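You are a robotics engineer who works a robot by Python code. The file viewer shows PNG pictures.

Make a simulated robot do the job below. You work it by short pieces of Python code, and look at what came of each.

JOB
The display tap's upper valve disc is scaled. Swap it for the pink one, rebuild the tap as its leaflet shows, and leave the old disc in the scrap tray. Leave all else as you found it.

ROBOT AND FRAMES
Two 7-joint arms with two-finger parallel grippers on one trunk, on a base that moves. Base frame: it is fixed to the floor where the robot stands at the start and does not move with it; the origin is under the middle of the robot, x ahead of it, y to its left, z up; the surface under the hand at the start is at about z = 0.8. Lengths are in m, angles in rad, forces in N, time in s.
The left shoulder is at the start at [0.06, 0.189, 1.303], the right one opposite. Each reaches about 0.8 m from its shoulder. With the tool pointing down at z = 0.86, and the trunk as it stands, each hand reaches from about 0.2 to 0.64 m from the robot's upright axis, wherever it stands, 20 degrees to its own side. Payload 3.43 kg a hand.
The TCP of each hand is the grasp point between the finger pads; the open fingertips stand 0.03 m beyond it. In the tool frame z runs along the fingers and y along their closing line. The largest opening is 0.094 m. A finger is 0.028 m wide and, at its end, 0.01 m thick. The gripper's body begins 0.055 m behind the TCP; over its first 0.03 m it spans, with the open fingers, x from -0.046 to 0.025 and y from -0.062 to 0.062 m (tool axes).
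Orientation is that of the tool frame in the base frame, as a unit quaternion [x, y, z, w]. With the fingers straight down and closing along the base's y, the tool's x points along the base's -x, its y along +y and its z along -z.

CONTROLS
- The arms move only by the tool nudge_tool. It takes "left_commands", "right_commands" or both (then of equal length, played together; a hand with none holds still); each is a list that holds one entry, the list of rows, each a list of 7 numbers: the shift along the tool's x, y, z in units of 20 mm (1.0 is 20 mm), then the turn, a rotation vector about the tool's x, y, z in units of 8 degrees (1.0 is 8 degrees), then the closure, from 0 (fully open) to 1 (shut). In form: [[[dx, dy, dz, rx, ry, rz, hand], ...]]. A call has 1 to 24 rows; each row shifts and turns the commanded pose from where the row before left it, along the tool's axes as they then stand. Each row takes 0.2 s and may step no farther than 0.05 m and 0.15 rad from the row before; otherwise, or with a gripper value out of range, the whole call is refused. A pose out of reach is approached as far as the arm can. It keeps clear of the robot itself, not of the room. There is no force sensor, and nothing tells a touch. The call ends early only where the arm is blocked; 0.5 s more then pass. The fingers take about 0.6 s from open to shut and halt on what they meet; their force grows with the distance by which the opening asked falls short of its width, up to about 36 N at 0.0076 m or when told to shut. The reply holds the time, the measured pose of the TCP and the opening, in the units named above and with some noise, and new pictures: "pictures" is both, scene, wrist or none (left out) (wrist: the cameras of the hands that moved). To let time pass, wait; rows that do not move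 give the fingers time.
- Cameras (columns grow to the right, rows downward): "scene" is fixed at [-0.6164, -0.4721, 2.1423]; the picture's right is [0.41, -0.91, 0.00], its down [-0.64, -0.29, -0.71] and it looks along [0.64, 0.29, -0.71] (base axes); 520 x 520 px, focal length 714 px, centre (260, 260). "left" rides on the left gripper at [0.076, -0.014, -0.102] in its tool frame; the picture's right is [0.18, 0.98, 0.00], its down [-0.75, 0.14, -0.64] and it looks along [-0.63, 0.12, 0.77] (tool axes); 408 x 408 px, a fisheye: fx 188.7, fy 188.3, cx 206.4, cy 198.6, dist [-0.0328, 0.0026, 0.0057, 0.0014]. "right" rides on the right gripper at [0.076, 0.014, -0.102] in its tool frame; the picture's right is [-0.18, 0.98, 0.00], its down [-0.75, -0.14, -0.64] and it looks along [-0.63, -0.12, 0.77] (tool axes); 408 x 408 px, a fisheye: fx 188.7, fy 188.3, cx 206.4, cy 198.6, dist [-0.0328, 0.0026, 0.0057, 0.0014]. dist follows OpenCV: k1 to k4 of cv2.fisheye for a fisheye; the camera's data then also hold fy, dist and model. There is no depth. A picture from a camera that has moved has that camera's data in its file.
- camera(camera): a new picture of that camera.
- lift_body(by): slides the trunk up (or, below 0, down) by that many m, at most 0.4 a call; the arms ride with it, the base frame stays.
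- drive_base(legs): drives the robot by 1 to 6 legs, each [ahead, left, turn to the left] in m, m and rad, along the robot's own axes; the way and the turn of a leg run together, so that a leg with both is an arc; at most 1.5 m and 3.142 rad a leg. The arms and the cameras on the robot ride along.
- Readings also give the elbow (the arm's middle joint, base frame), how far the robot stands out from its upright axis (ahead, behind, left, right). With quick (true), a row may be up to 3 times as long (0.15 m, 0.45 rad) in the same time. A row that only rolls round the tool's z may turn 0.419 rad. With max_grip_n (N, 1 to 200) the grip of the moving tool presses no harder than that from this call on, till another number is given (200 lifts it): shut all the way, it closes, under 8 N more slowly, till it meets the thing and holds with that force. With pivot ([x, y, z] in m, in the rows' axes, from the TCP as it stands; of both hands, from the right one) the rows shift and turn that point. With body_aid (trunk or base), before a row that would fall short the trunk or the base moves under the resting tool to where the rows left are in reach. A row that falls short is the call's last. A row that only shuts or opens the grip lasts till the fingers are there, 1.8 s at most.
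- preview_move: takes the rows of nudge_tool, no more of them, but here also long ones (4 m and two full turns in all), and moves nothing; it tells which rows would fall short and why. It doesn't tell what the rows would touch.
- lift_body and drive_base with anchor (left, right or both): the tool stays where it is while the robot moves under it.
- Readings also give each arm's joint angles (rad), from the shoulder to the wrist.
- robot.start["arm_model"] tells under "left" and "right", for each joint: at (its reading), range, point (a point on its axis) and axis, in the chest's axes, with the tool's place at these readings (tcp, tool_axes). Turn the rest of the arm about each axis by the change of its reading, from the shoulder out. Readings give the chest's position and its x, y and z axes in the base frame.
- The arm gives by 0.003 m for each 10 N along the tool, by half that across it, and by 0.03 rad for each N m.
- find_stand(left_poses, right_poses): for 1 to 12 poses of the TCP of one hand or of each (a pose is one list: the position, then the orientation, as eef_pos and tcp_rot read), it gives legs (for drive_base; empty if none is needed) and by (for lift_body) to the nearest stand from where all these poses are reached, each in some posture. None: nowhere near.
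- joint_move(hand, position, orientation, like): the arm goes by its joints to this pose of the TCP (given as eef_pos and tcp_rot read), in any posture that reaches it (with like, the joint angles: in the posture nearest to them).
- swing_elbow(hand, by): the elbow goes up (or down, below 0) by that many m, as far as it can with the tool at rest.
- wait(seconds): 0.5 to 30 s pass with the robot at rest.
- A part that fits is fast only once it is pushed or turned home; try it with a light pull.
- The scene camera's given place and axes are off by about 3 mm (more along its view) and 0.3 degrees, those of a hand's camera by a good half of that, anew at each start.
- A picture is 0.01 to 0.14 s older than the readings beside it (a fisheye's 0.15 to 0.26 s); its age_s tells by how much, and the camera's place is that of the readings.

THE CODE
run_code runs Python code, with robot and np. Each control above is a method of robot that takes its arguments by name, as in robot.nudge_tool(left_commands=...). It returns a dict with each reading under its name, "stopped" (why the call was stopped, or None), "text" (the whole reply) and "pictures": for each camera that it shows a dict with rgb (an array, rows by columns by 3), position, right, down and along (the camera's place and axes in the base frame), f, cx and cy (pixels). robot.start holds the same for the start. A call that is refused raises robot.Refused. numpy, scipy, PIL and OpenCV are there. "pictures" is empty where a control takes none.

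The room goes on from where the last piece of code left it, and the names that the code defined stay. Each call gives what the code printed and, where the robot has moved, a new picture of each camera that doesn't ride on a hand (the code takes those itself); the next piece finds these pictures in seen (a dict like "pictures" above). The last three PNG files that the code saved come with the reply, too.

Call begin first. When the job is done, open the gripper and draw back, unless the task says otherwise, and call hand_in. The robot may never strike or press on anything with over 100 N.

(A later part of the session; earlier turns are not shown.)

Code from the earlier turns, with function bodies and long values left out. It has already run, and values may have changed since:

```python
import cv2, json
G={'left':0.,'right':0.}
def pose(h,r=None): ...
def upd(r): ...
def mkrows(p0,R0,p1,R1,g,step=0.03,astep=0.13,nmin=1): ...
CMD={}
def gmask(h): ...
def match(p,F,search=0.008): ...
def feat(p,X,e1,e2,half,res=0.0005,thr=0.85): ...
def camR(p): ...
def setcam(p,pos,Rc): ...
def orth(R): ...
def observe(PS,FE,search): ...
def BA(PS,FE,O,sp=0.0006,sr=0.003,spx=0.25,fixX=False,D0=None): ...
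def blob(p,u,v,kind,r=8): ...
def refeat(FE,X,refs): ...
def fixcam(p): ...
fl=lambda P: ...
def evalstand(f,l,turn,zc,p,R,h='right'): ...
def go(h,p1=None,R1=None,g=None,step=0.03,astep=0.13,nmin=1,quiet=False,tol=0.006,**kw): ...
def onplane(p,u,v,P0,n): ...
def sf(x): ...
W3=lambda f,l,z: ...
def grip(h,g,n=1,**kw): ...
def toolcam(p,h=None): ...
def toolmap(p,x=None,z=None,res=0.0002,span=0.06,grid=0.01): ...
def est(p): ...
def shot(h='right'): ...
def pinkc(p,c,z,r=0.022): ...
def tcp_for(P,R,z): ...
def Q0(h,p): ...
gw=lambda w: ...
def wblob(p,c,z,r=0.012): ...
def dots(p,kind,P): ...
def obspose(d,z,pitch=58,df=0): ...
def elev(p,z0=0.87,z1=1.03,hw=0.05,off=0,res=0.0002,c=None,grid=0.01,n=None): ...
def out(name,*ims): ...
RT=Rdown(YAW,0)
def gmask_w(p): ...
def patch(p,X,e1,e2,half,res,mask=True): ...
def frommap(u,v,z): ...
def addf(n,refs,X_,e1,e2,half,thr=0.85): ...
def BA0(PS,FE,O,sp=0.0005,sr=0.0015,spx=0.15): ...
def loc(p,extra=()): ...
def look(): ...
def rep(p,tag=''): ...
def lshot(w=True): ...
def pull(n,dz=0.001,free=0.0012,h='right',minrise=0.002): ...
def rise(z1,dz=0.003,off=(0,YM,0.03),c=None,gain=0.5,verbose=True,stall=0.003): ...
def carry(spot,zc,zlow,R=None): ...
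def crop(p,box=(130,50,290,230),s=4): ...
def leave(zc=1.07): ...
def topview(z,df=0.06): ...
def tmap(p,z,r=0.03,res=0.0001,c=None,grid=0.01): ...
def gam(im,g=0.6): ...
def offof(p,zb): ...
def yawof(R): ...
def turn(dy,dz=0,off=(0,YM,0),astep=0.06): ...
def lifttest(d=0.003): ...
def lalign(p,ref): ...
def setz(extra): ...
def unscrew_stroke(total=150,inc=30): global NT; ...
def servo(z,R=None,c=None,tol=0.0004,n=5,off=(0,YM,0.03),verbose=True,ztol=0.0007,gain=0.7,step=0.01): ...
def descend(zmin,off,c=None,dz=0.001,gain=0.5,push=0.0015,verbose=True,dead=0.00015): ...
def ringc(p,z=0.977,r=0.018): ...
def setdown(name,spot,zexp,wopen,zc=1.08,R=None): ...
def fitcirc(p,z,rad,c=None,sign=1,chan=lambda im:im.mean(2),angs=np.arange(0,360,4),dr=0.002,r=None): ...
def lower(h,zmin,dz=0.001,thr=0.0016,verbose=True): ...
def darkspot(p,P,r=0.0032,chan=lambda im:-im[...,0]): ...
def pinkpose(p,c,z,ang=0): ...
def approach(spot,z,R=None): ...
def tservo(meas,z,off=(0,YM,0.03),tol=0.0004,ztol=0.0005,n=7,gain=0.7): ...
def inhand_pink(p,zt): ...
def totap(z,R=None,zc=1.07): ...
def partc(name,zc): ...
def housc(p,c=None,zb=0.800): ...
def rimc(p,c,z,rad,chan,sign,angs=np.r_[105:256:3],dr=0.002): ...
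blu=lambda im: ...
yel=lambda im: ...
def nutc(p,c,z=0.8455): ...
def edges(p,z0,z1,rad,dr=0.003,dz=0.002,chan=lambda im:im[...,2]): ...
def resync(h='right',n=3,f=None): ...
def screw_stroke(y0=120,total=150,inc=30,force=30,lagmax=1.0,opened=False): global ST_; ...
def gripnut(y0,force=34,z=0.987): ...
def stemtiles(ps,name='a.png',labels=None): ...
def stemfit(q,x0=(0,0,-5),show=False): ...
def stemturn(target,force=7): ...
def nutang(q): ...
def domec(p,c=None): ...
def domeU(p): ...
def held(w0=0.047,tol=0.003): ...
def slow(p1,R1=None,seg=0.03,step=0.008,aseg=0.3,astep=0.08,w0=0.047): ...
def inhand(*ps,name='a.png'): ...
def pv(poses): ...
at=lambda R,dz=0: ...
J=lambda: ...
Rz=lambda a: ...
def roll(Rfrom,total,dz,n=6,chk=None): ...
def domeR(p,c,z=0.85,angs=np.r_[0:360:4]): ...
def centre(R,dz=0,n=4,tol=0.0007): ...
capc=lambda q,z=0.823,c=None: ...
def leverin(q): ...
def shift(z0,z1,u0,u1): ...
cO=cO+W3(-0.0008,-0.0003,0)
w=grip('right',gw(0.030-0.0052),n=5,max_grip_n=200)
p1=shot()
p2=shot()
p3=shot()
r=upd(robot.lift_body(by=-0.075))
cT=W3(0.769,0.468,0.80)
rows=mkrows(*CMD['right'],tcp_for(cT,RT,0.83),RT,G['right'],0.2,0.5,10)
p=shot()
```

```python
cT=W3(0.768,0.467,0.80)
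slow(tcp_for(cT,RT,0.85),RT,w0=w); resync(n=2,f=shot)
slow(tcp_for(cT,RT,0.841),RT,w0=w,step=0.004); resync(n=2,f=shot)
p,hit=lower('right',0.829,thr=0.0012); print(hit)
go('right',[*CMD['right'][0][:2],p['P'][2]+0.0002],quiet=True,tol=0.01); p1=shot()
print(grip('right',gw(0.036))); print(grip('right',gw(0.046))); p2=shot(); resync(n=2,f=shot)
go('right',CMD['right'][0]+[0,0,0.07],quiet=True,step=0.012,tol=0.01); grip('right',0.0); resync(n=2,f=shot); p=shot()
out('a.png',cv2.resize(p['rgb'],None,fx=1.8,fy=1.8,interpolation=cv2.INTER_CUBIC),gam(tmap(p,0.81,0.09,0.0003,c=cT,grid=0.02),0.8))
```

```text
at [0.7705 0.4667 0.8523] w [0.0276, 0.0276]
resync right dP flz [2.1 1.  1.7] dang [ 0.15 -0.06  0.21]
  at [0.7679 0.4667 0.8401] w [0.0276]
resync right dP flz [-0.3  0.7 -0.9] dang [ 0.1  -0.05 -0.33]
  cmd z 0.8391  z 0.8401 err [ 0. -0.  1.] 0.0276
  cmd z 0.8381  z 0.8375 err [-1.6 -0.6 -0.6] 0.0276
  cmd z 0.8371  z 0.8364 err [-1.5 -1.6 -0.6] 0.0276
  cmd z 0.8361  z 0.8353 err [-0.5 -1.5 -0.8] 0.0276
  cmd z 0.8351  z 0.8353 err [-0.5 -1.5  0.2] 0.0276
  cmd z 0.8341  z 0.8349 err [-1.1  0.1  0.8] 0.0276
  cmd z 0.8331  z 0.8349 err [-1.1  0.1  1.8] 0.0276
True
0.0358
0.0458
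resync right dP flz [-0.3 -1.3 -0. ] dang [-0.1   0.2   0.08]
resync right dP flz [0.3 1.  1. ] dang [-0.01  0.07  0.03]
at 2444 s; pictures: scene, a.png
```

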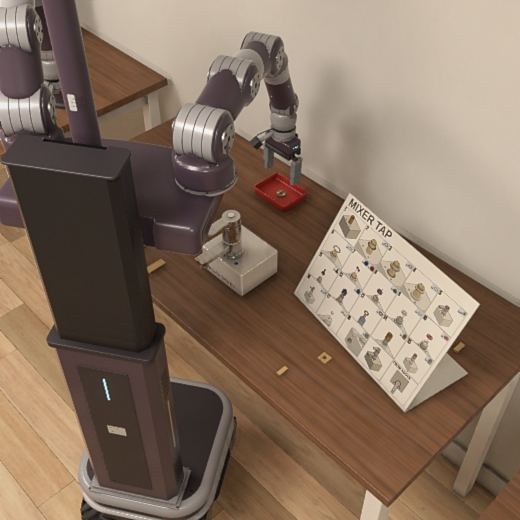

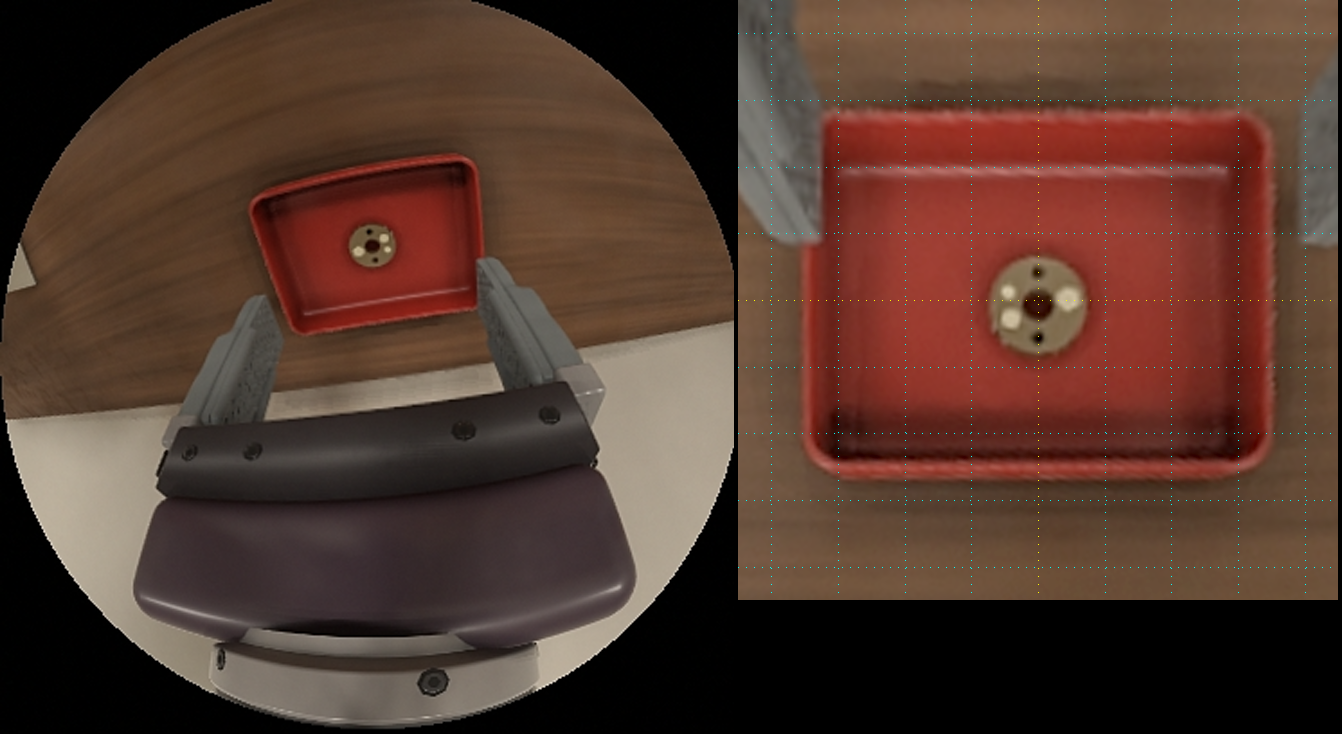

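```python
go('right',W3(0.70,0.47,1.0),RT,quiet=True,tol=0.012); go('right',W3(0.60,0.47,1.12),RT,quiet=True,tol=0.012)
r=upd(robot.lift_body(by=0.07)); print(r['stopped'],r['chest position'],fl(pose('right')[0]),fl(pose('left')[0]))
r=upd(robot.drive_base(legs=[[-0.154,0.037,0]])); print(r['stopped'],r['robot x, y, heading'])
pR=shot()
r=upd(robot.drive_base(legs=[[-0.18,0,0]])); print(r['stopped'],r['robot x, y, heading'],fl(pose('right')[0]),fl(pose('left')[0]),r['left_gripper_width'],r['right_gripper_width'])
resync('left'); resync(n=2,f=shot); upd(robot.wait(seconds=2))
sF=robot.camera(camera='scene')['pictures']['scene']; s0=robot.start['pictures']['scene']; pF=shot()
out('a.png',*[cv2.resize(q['rgb'][90:520,90:520],None,fx=2,fy=2,interpolation=cv2.INTER_CUBIC) for q in (s0,sF)])
out('b.png',*[cv2.resize(q['rgb'],None,fx=2,fy=2,interpolation=cv2.INTER_CUBIC) for q in (pR,pF)])
```

```text
None [0.3129, 0.2981, 1.3912] [0.6001 0.4714 1.1873] [0.3103 0.7974 1.1747]
None [0.1486, 0.3013, 0.214]
None [-0.0303, 0.2609, 0.216] [0.2948 0.3132 1.1865] [0.0043 0.6376 1.1759] 0.0934 0.0936
resync left dP flz [-303.2 -158.5   70.2] dang [-0.   -0.03 -0.  ]
resync right dP flz [-304.8 -157.1   66.5] dang [ 0.03 -0.04  0.17]
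at 2458 s; pictures: scene, a.png, b.png
```

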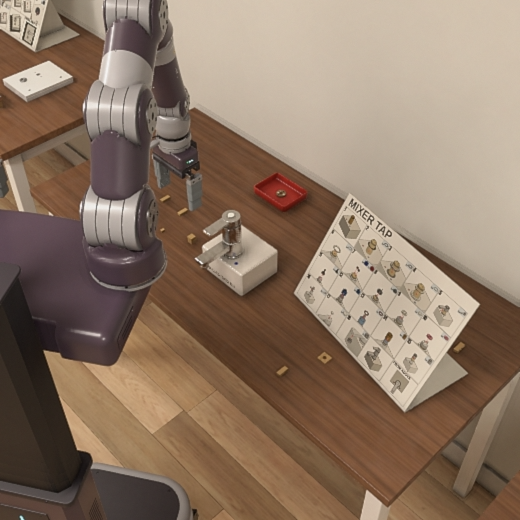

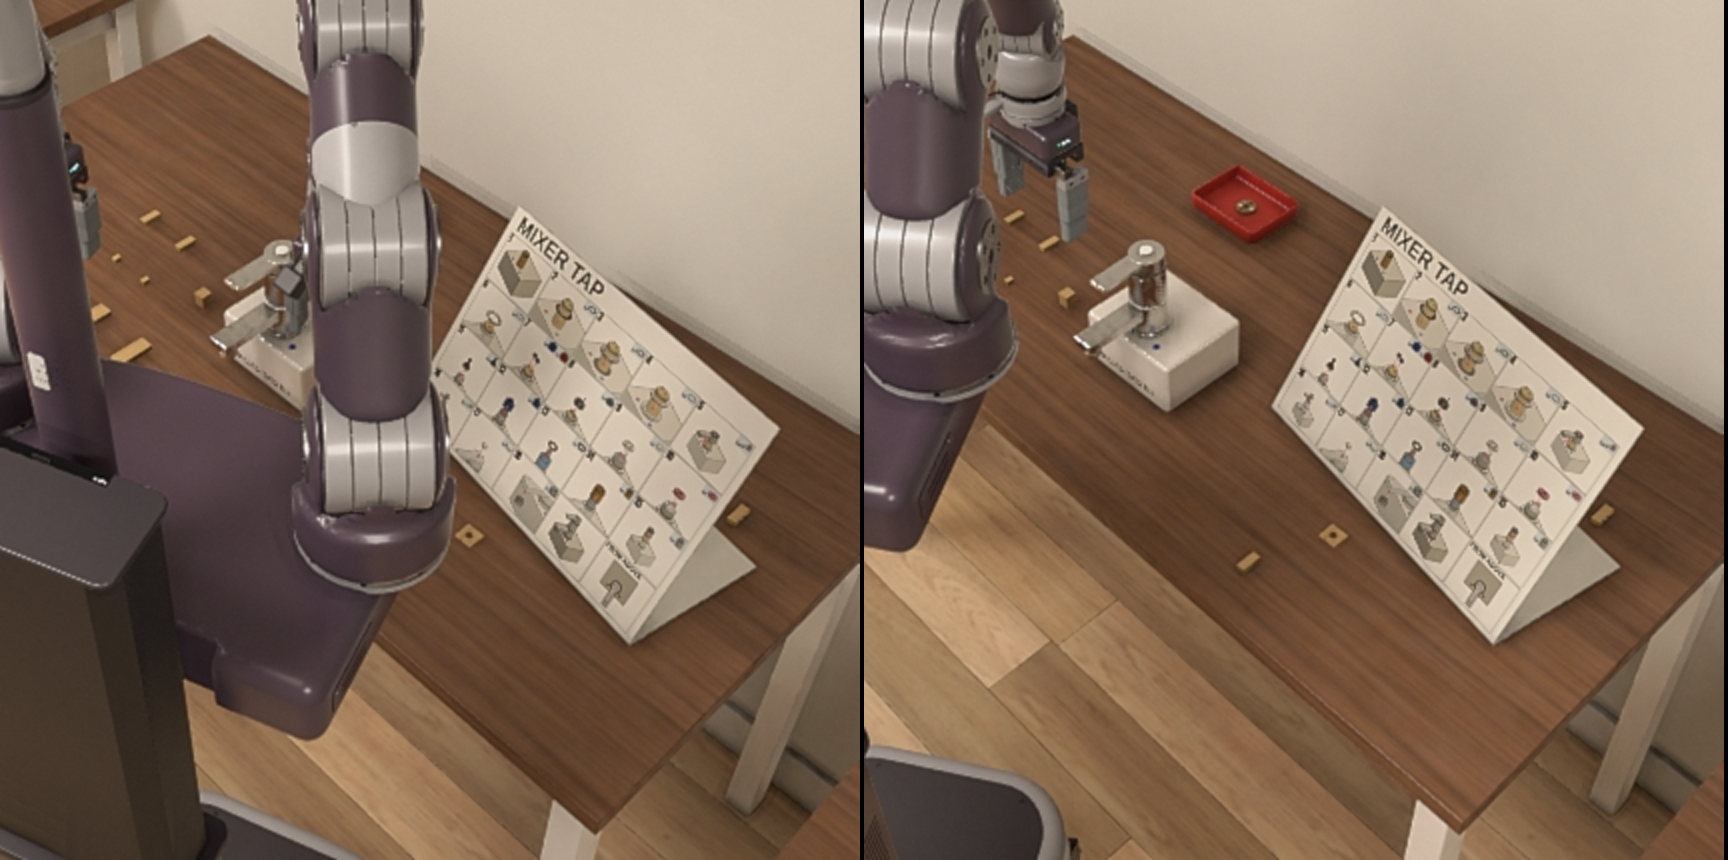

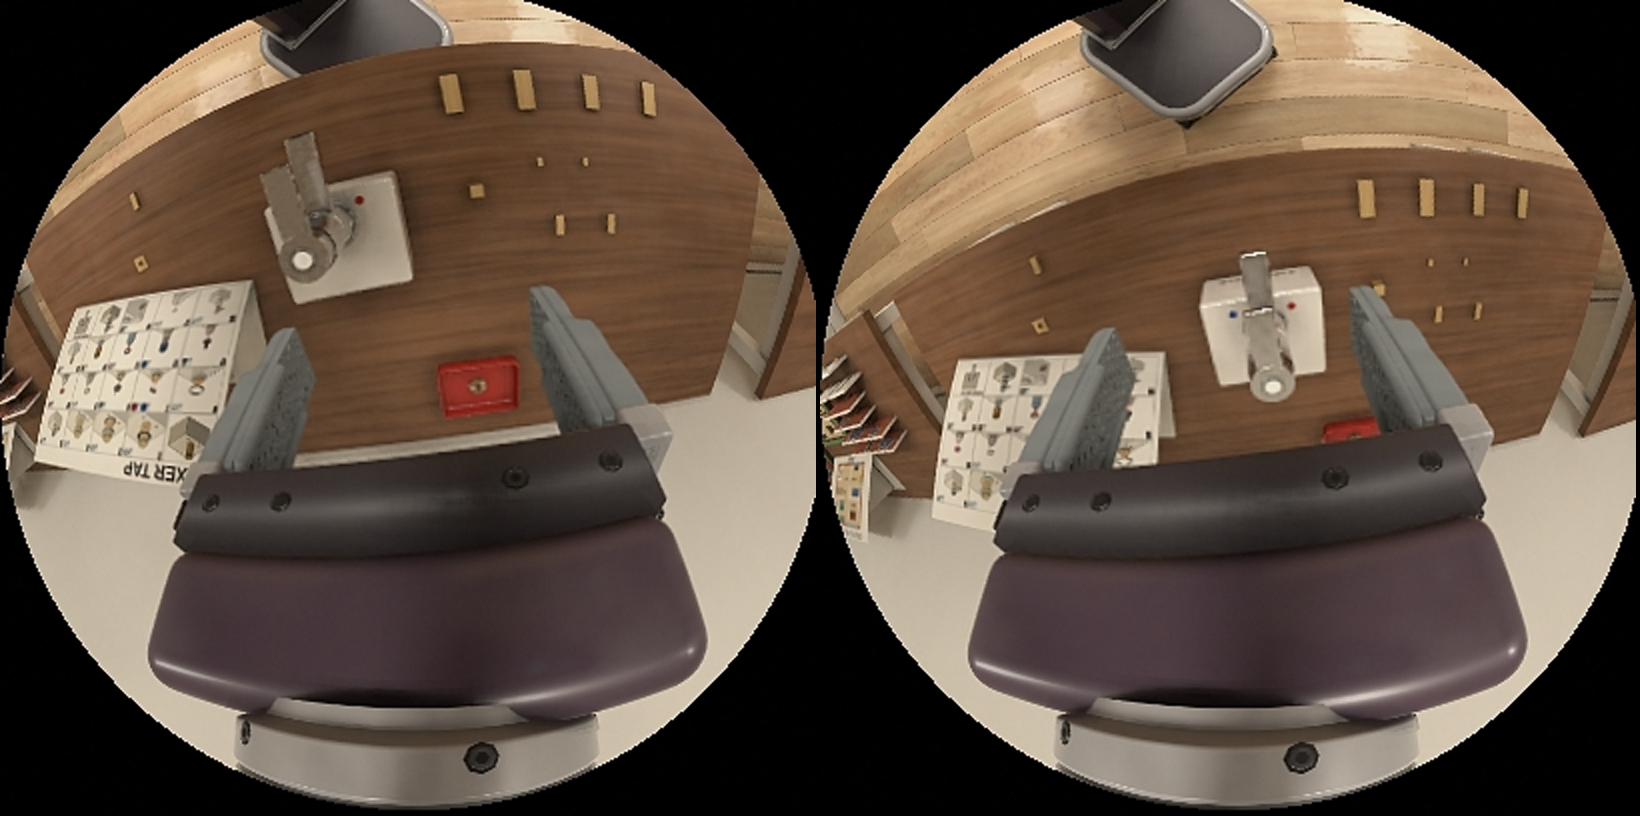

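Request:
hand_in()

```text
Handed in.
```

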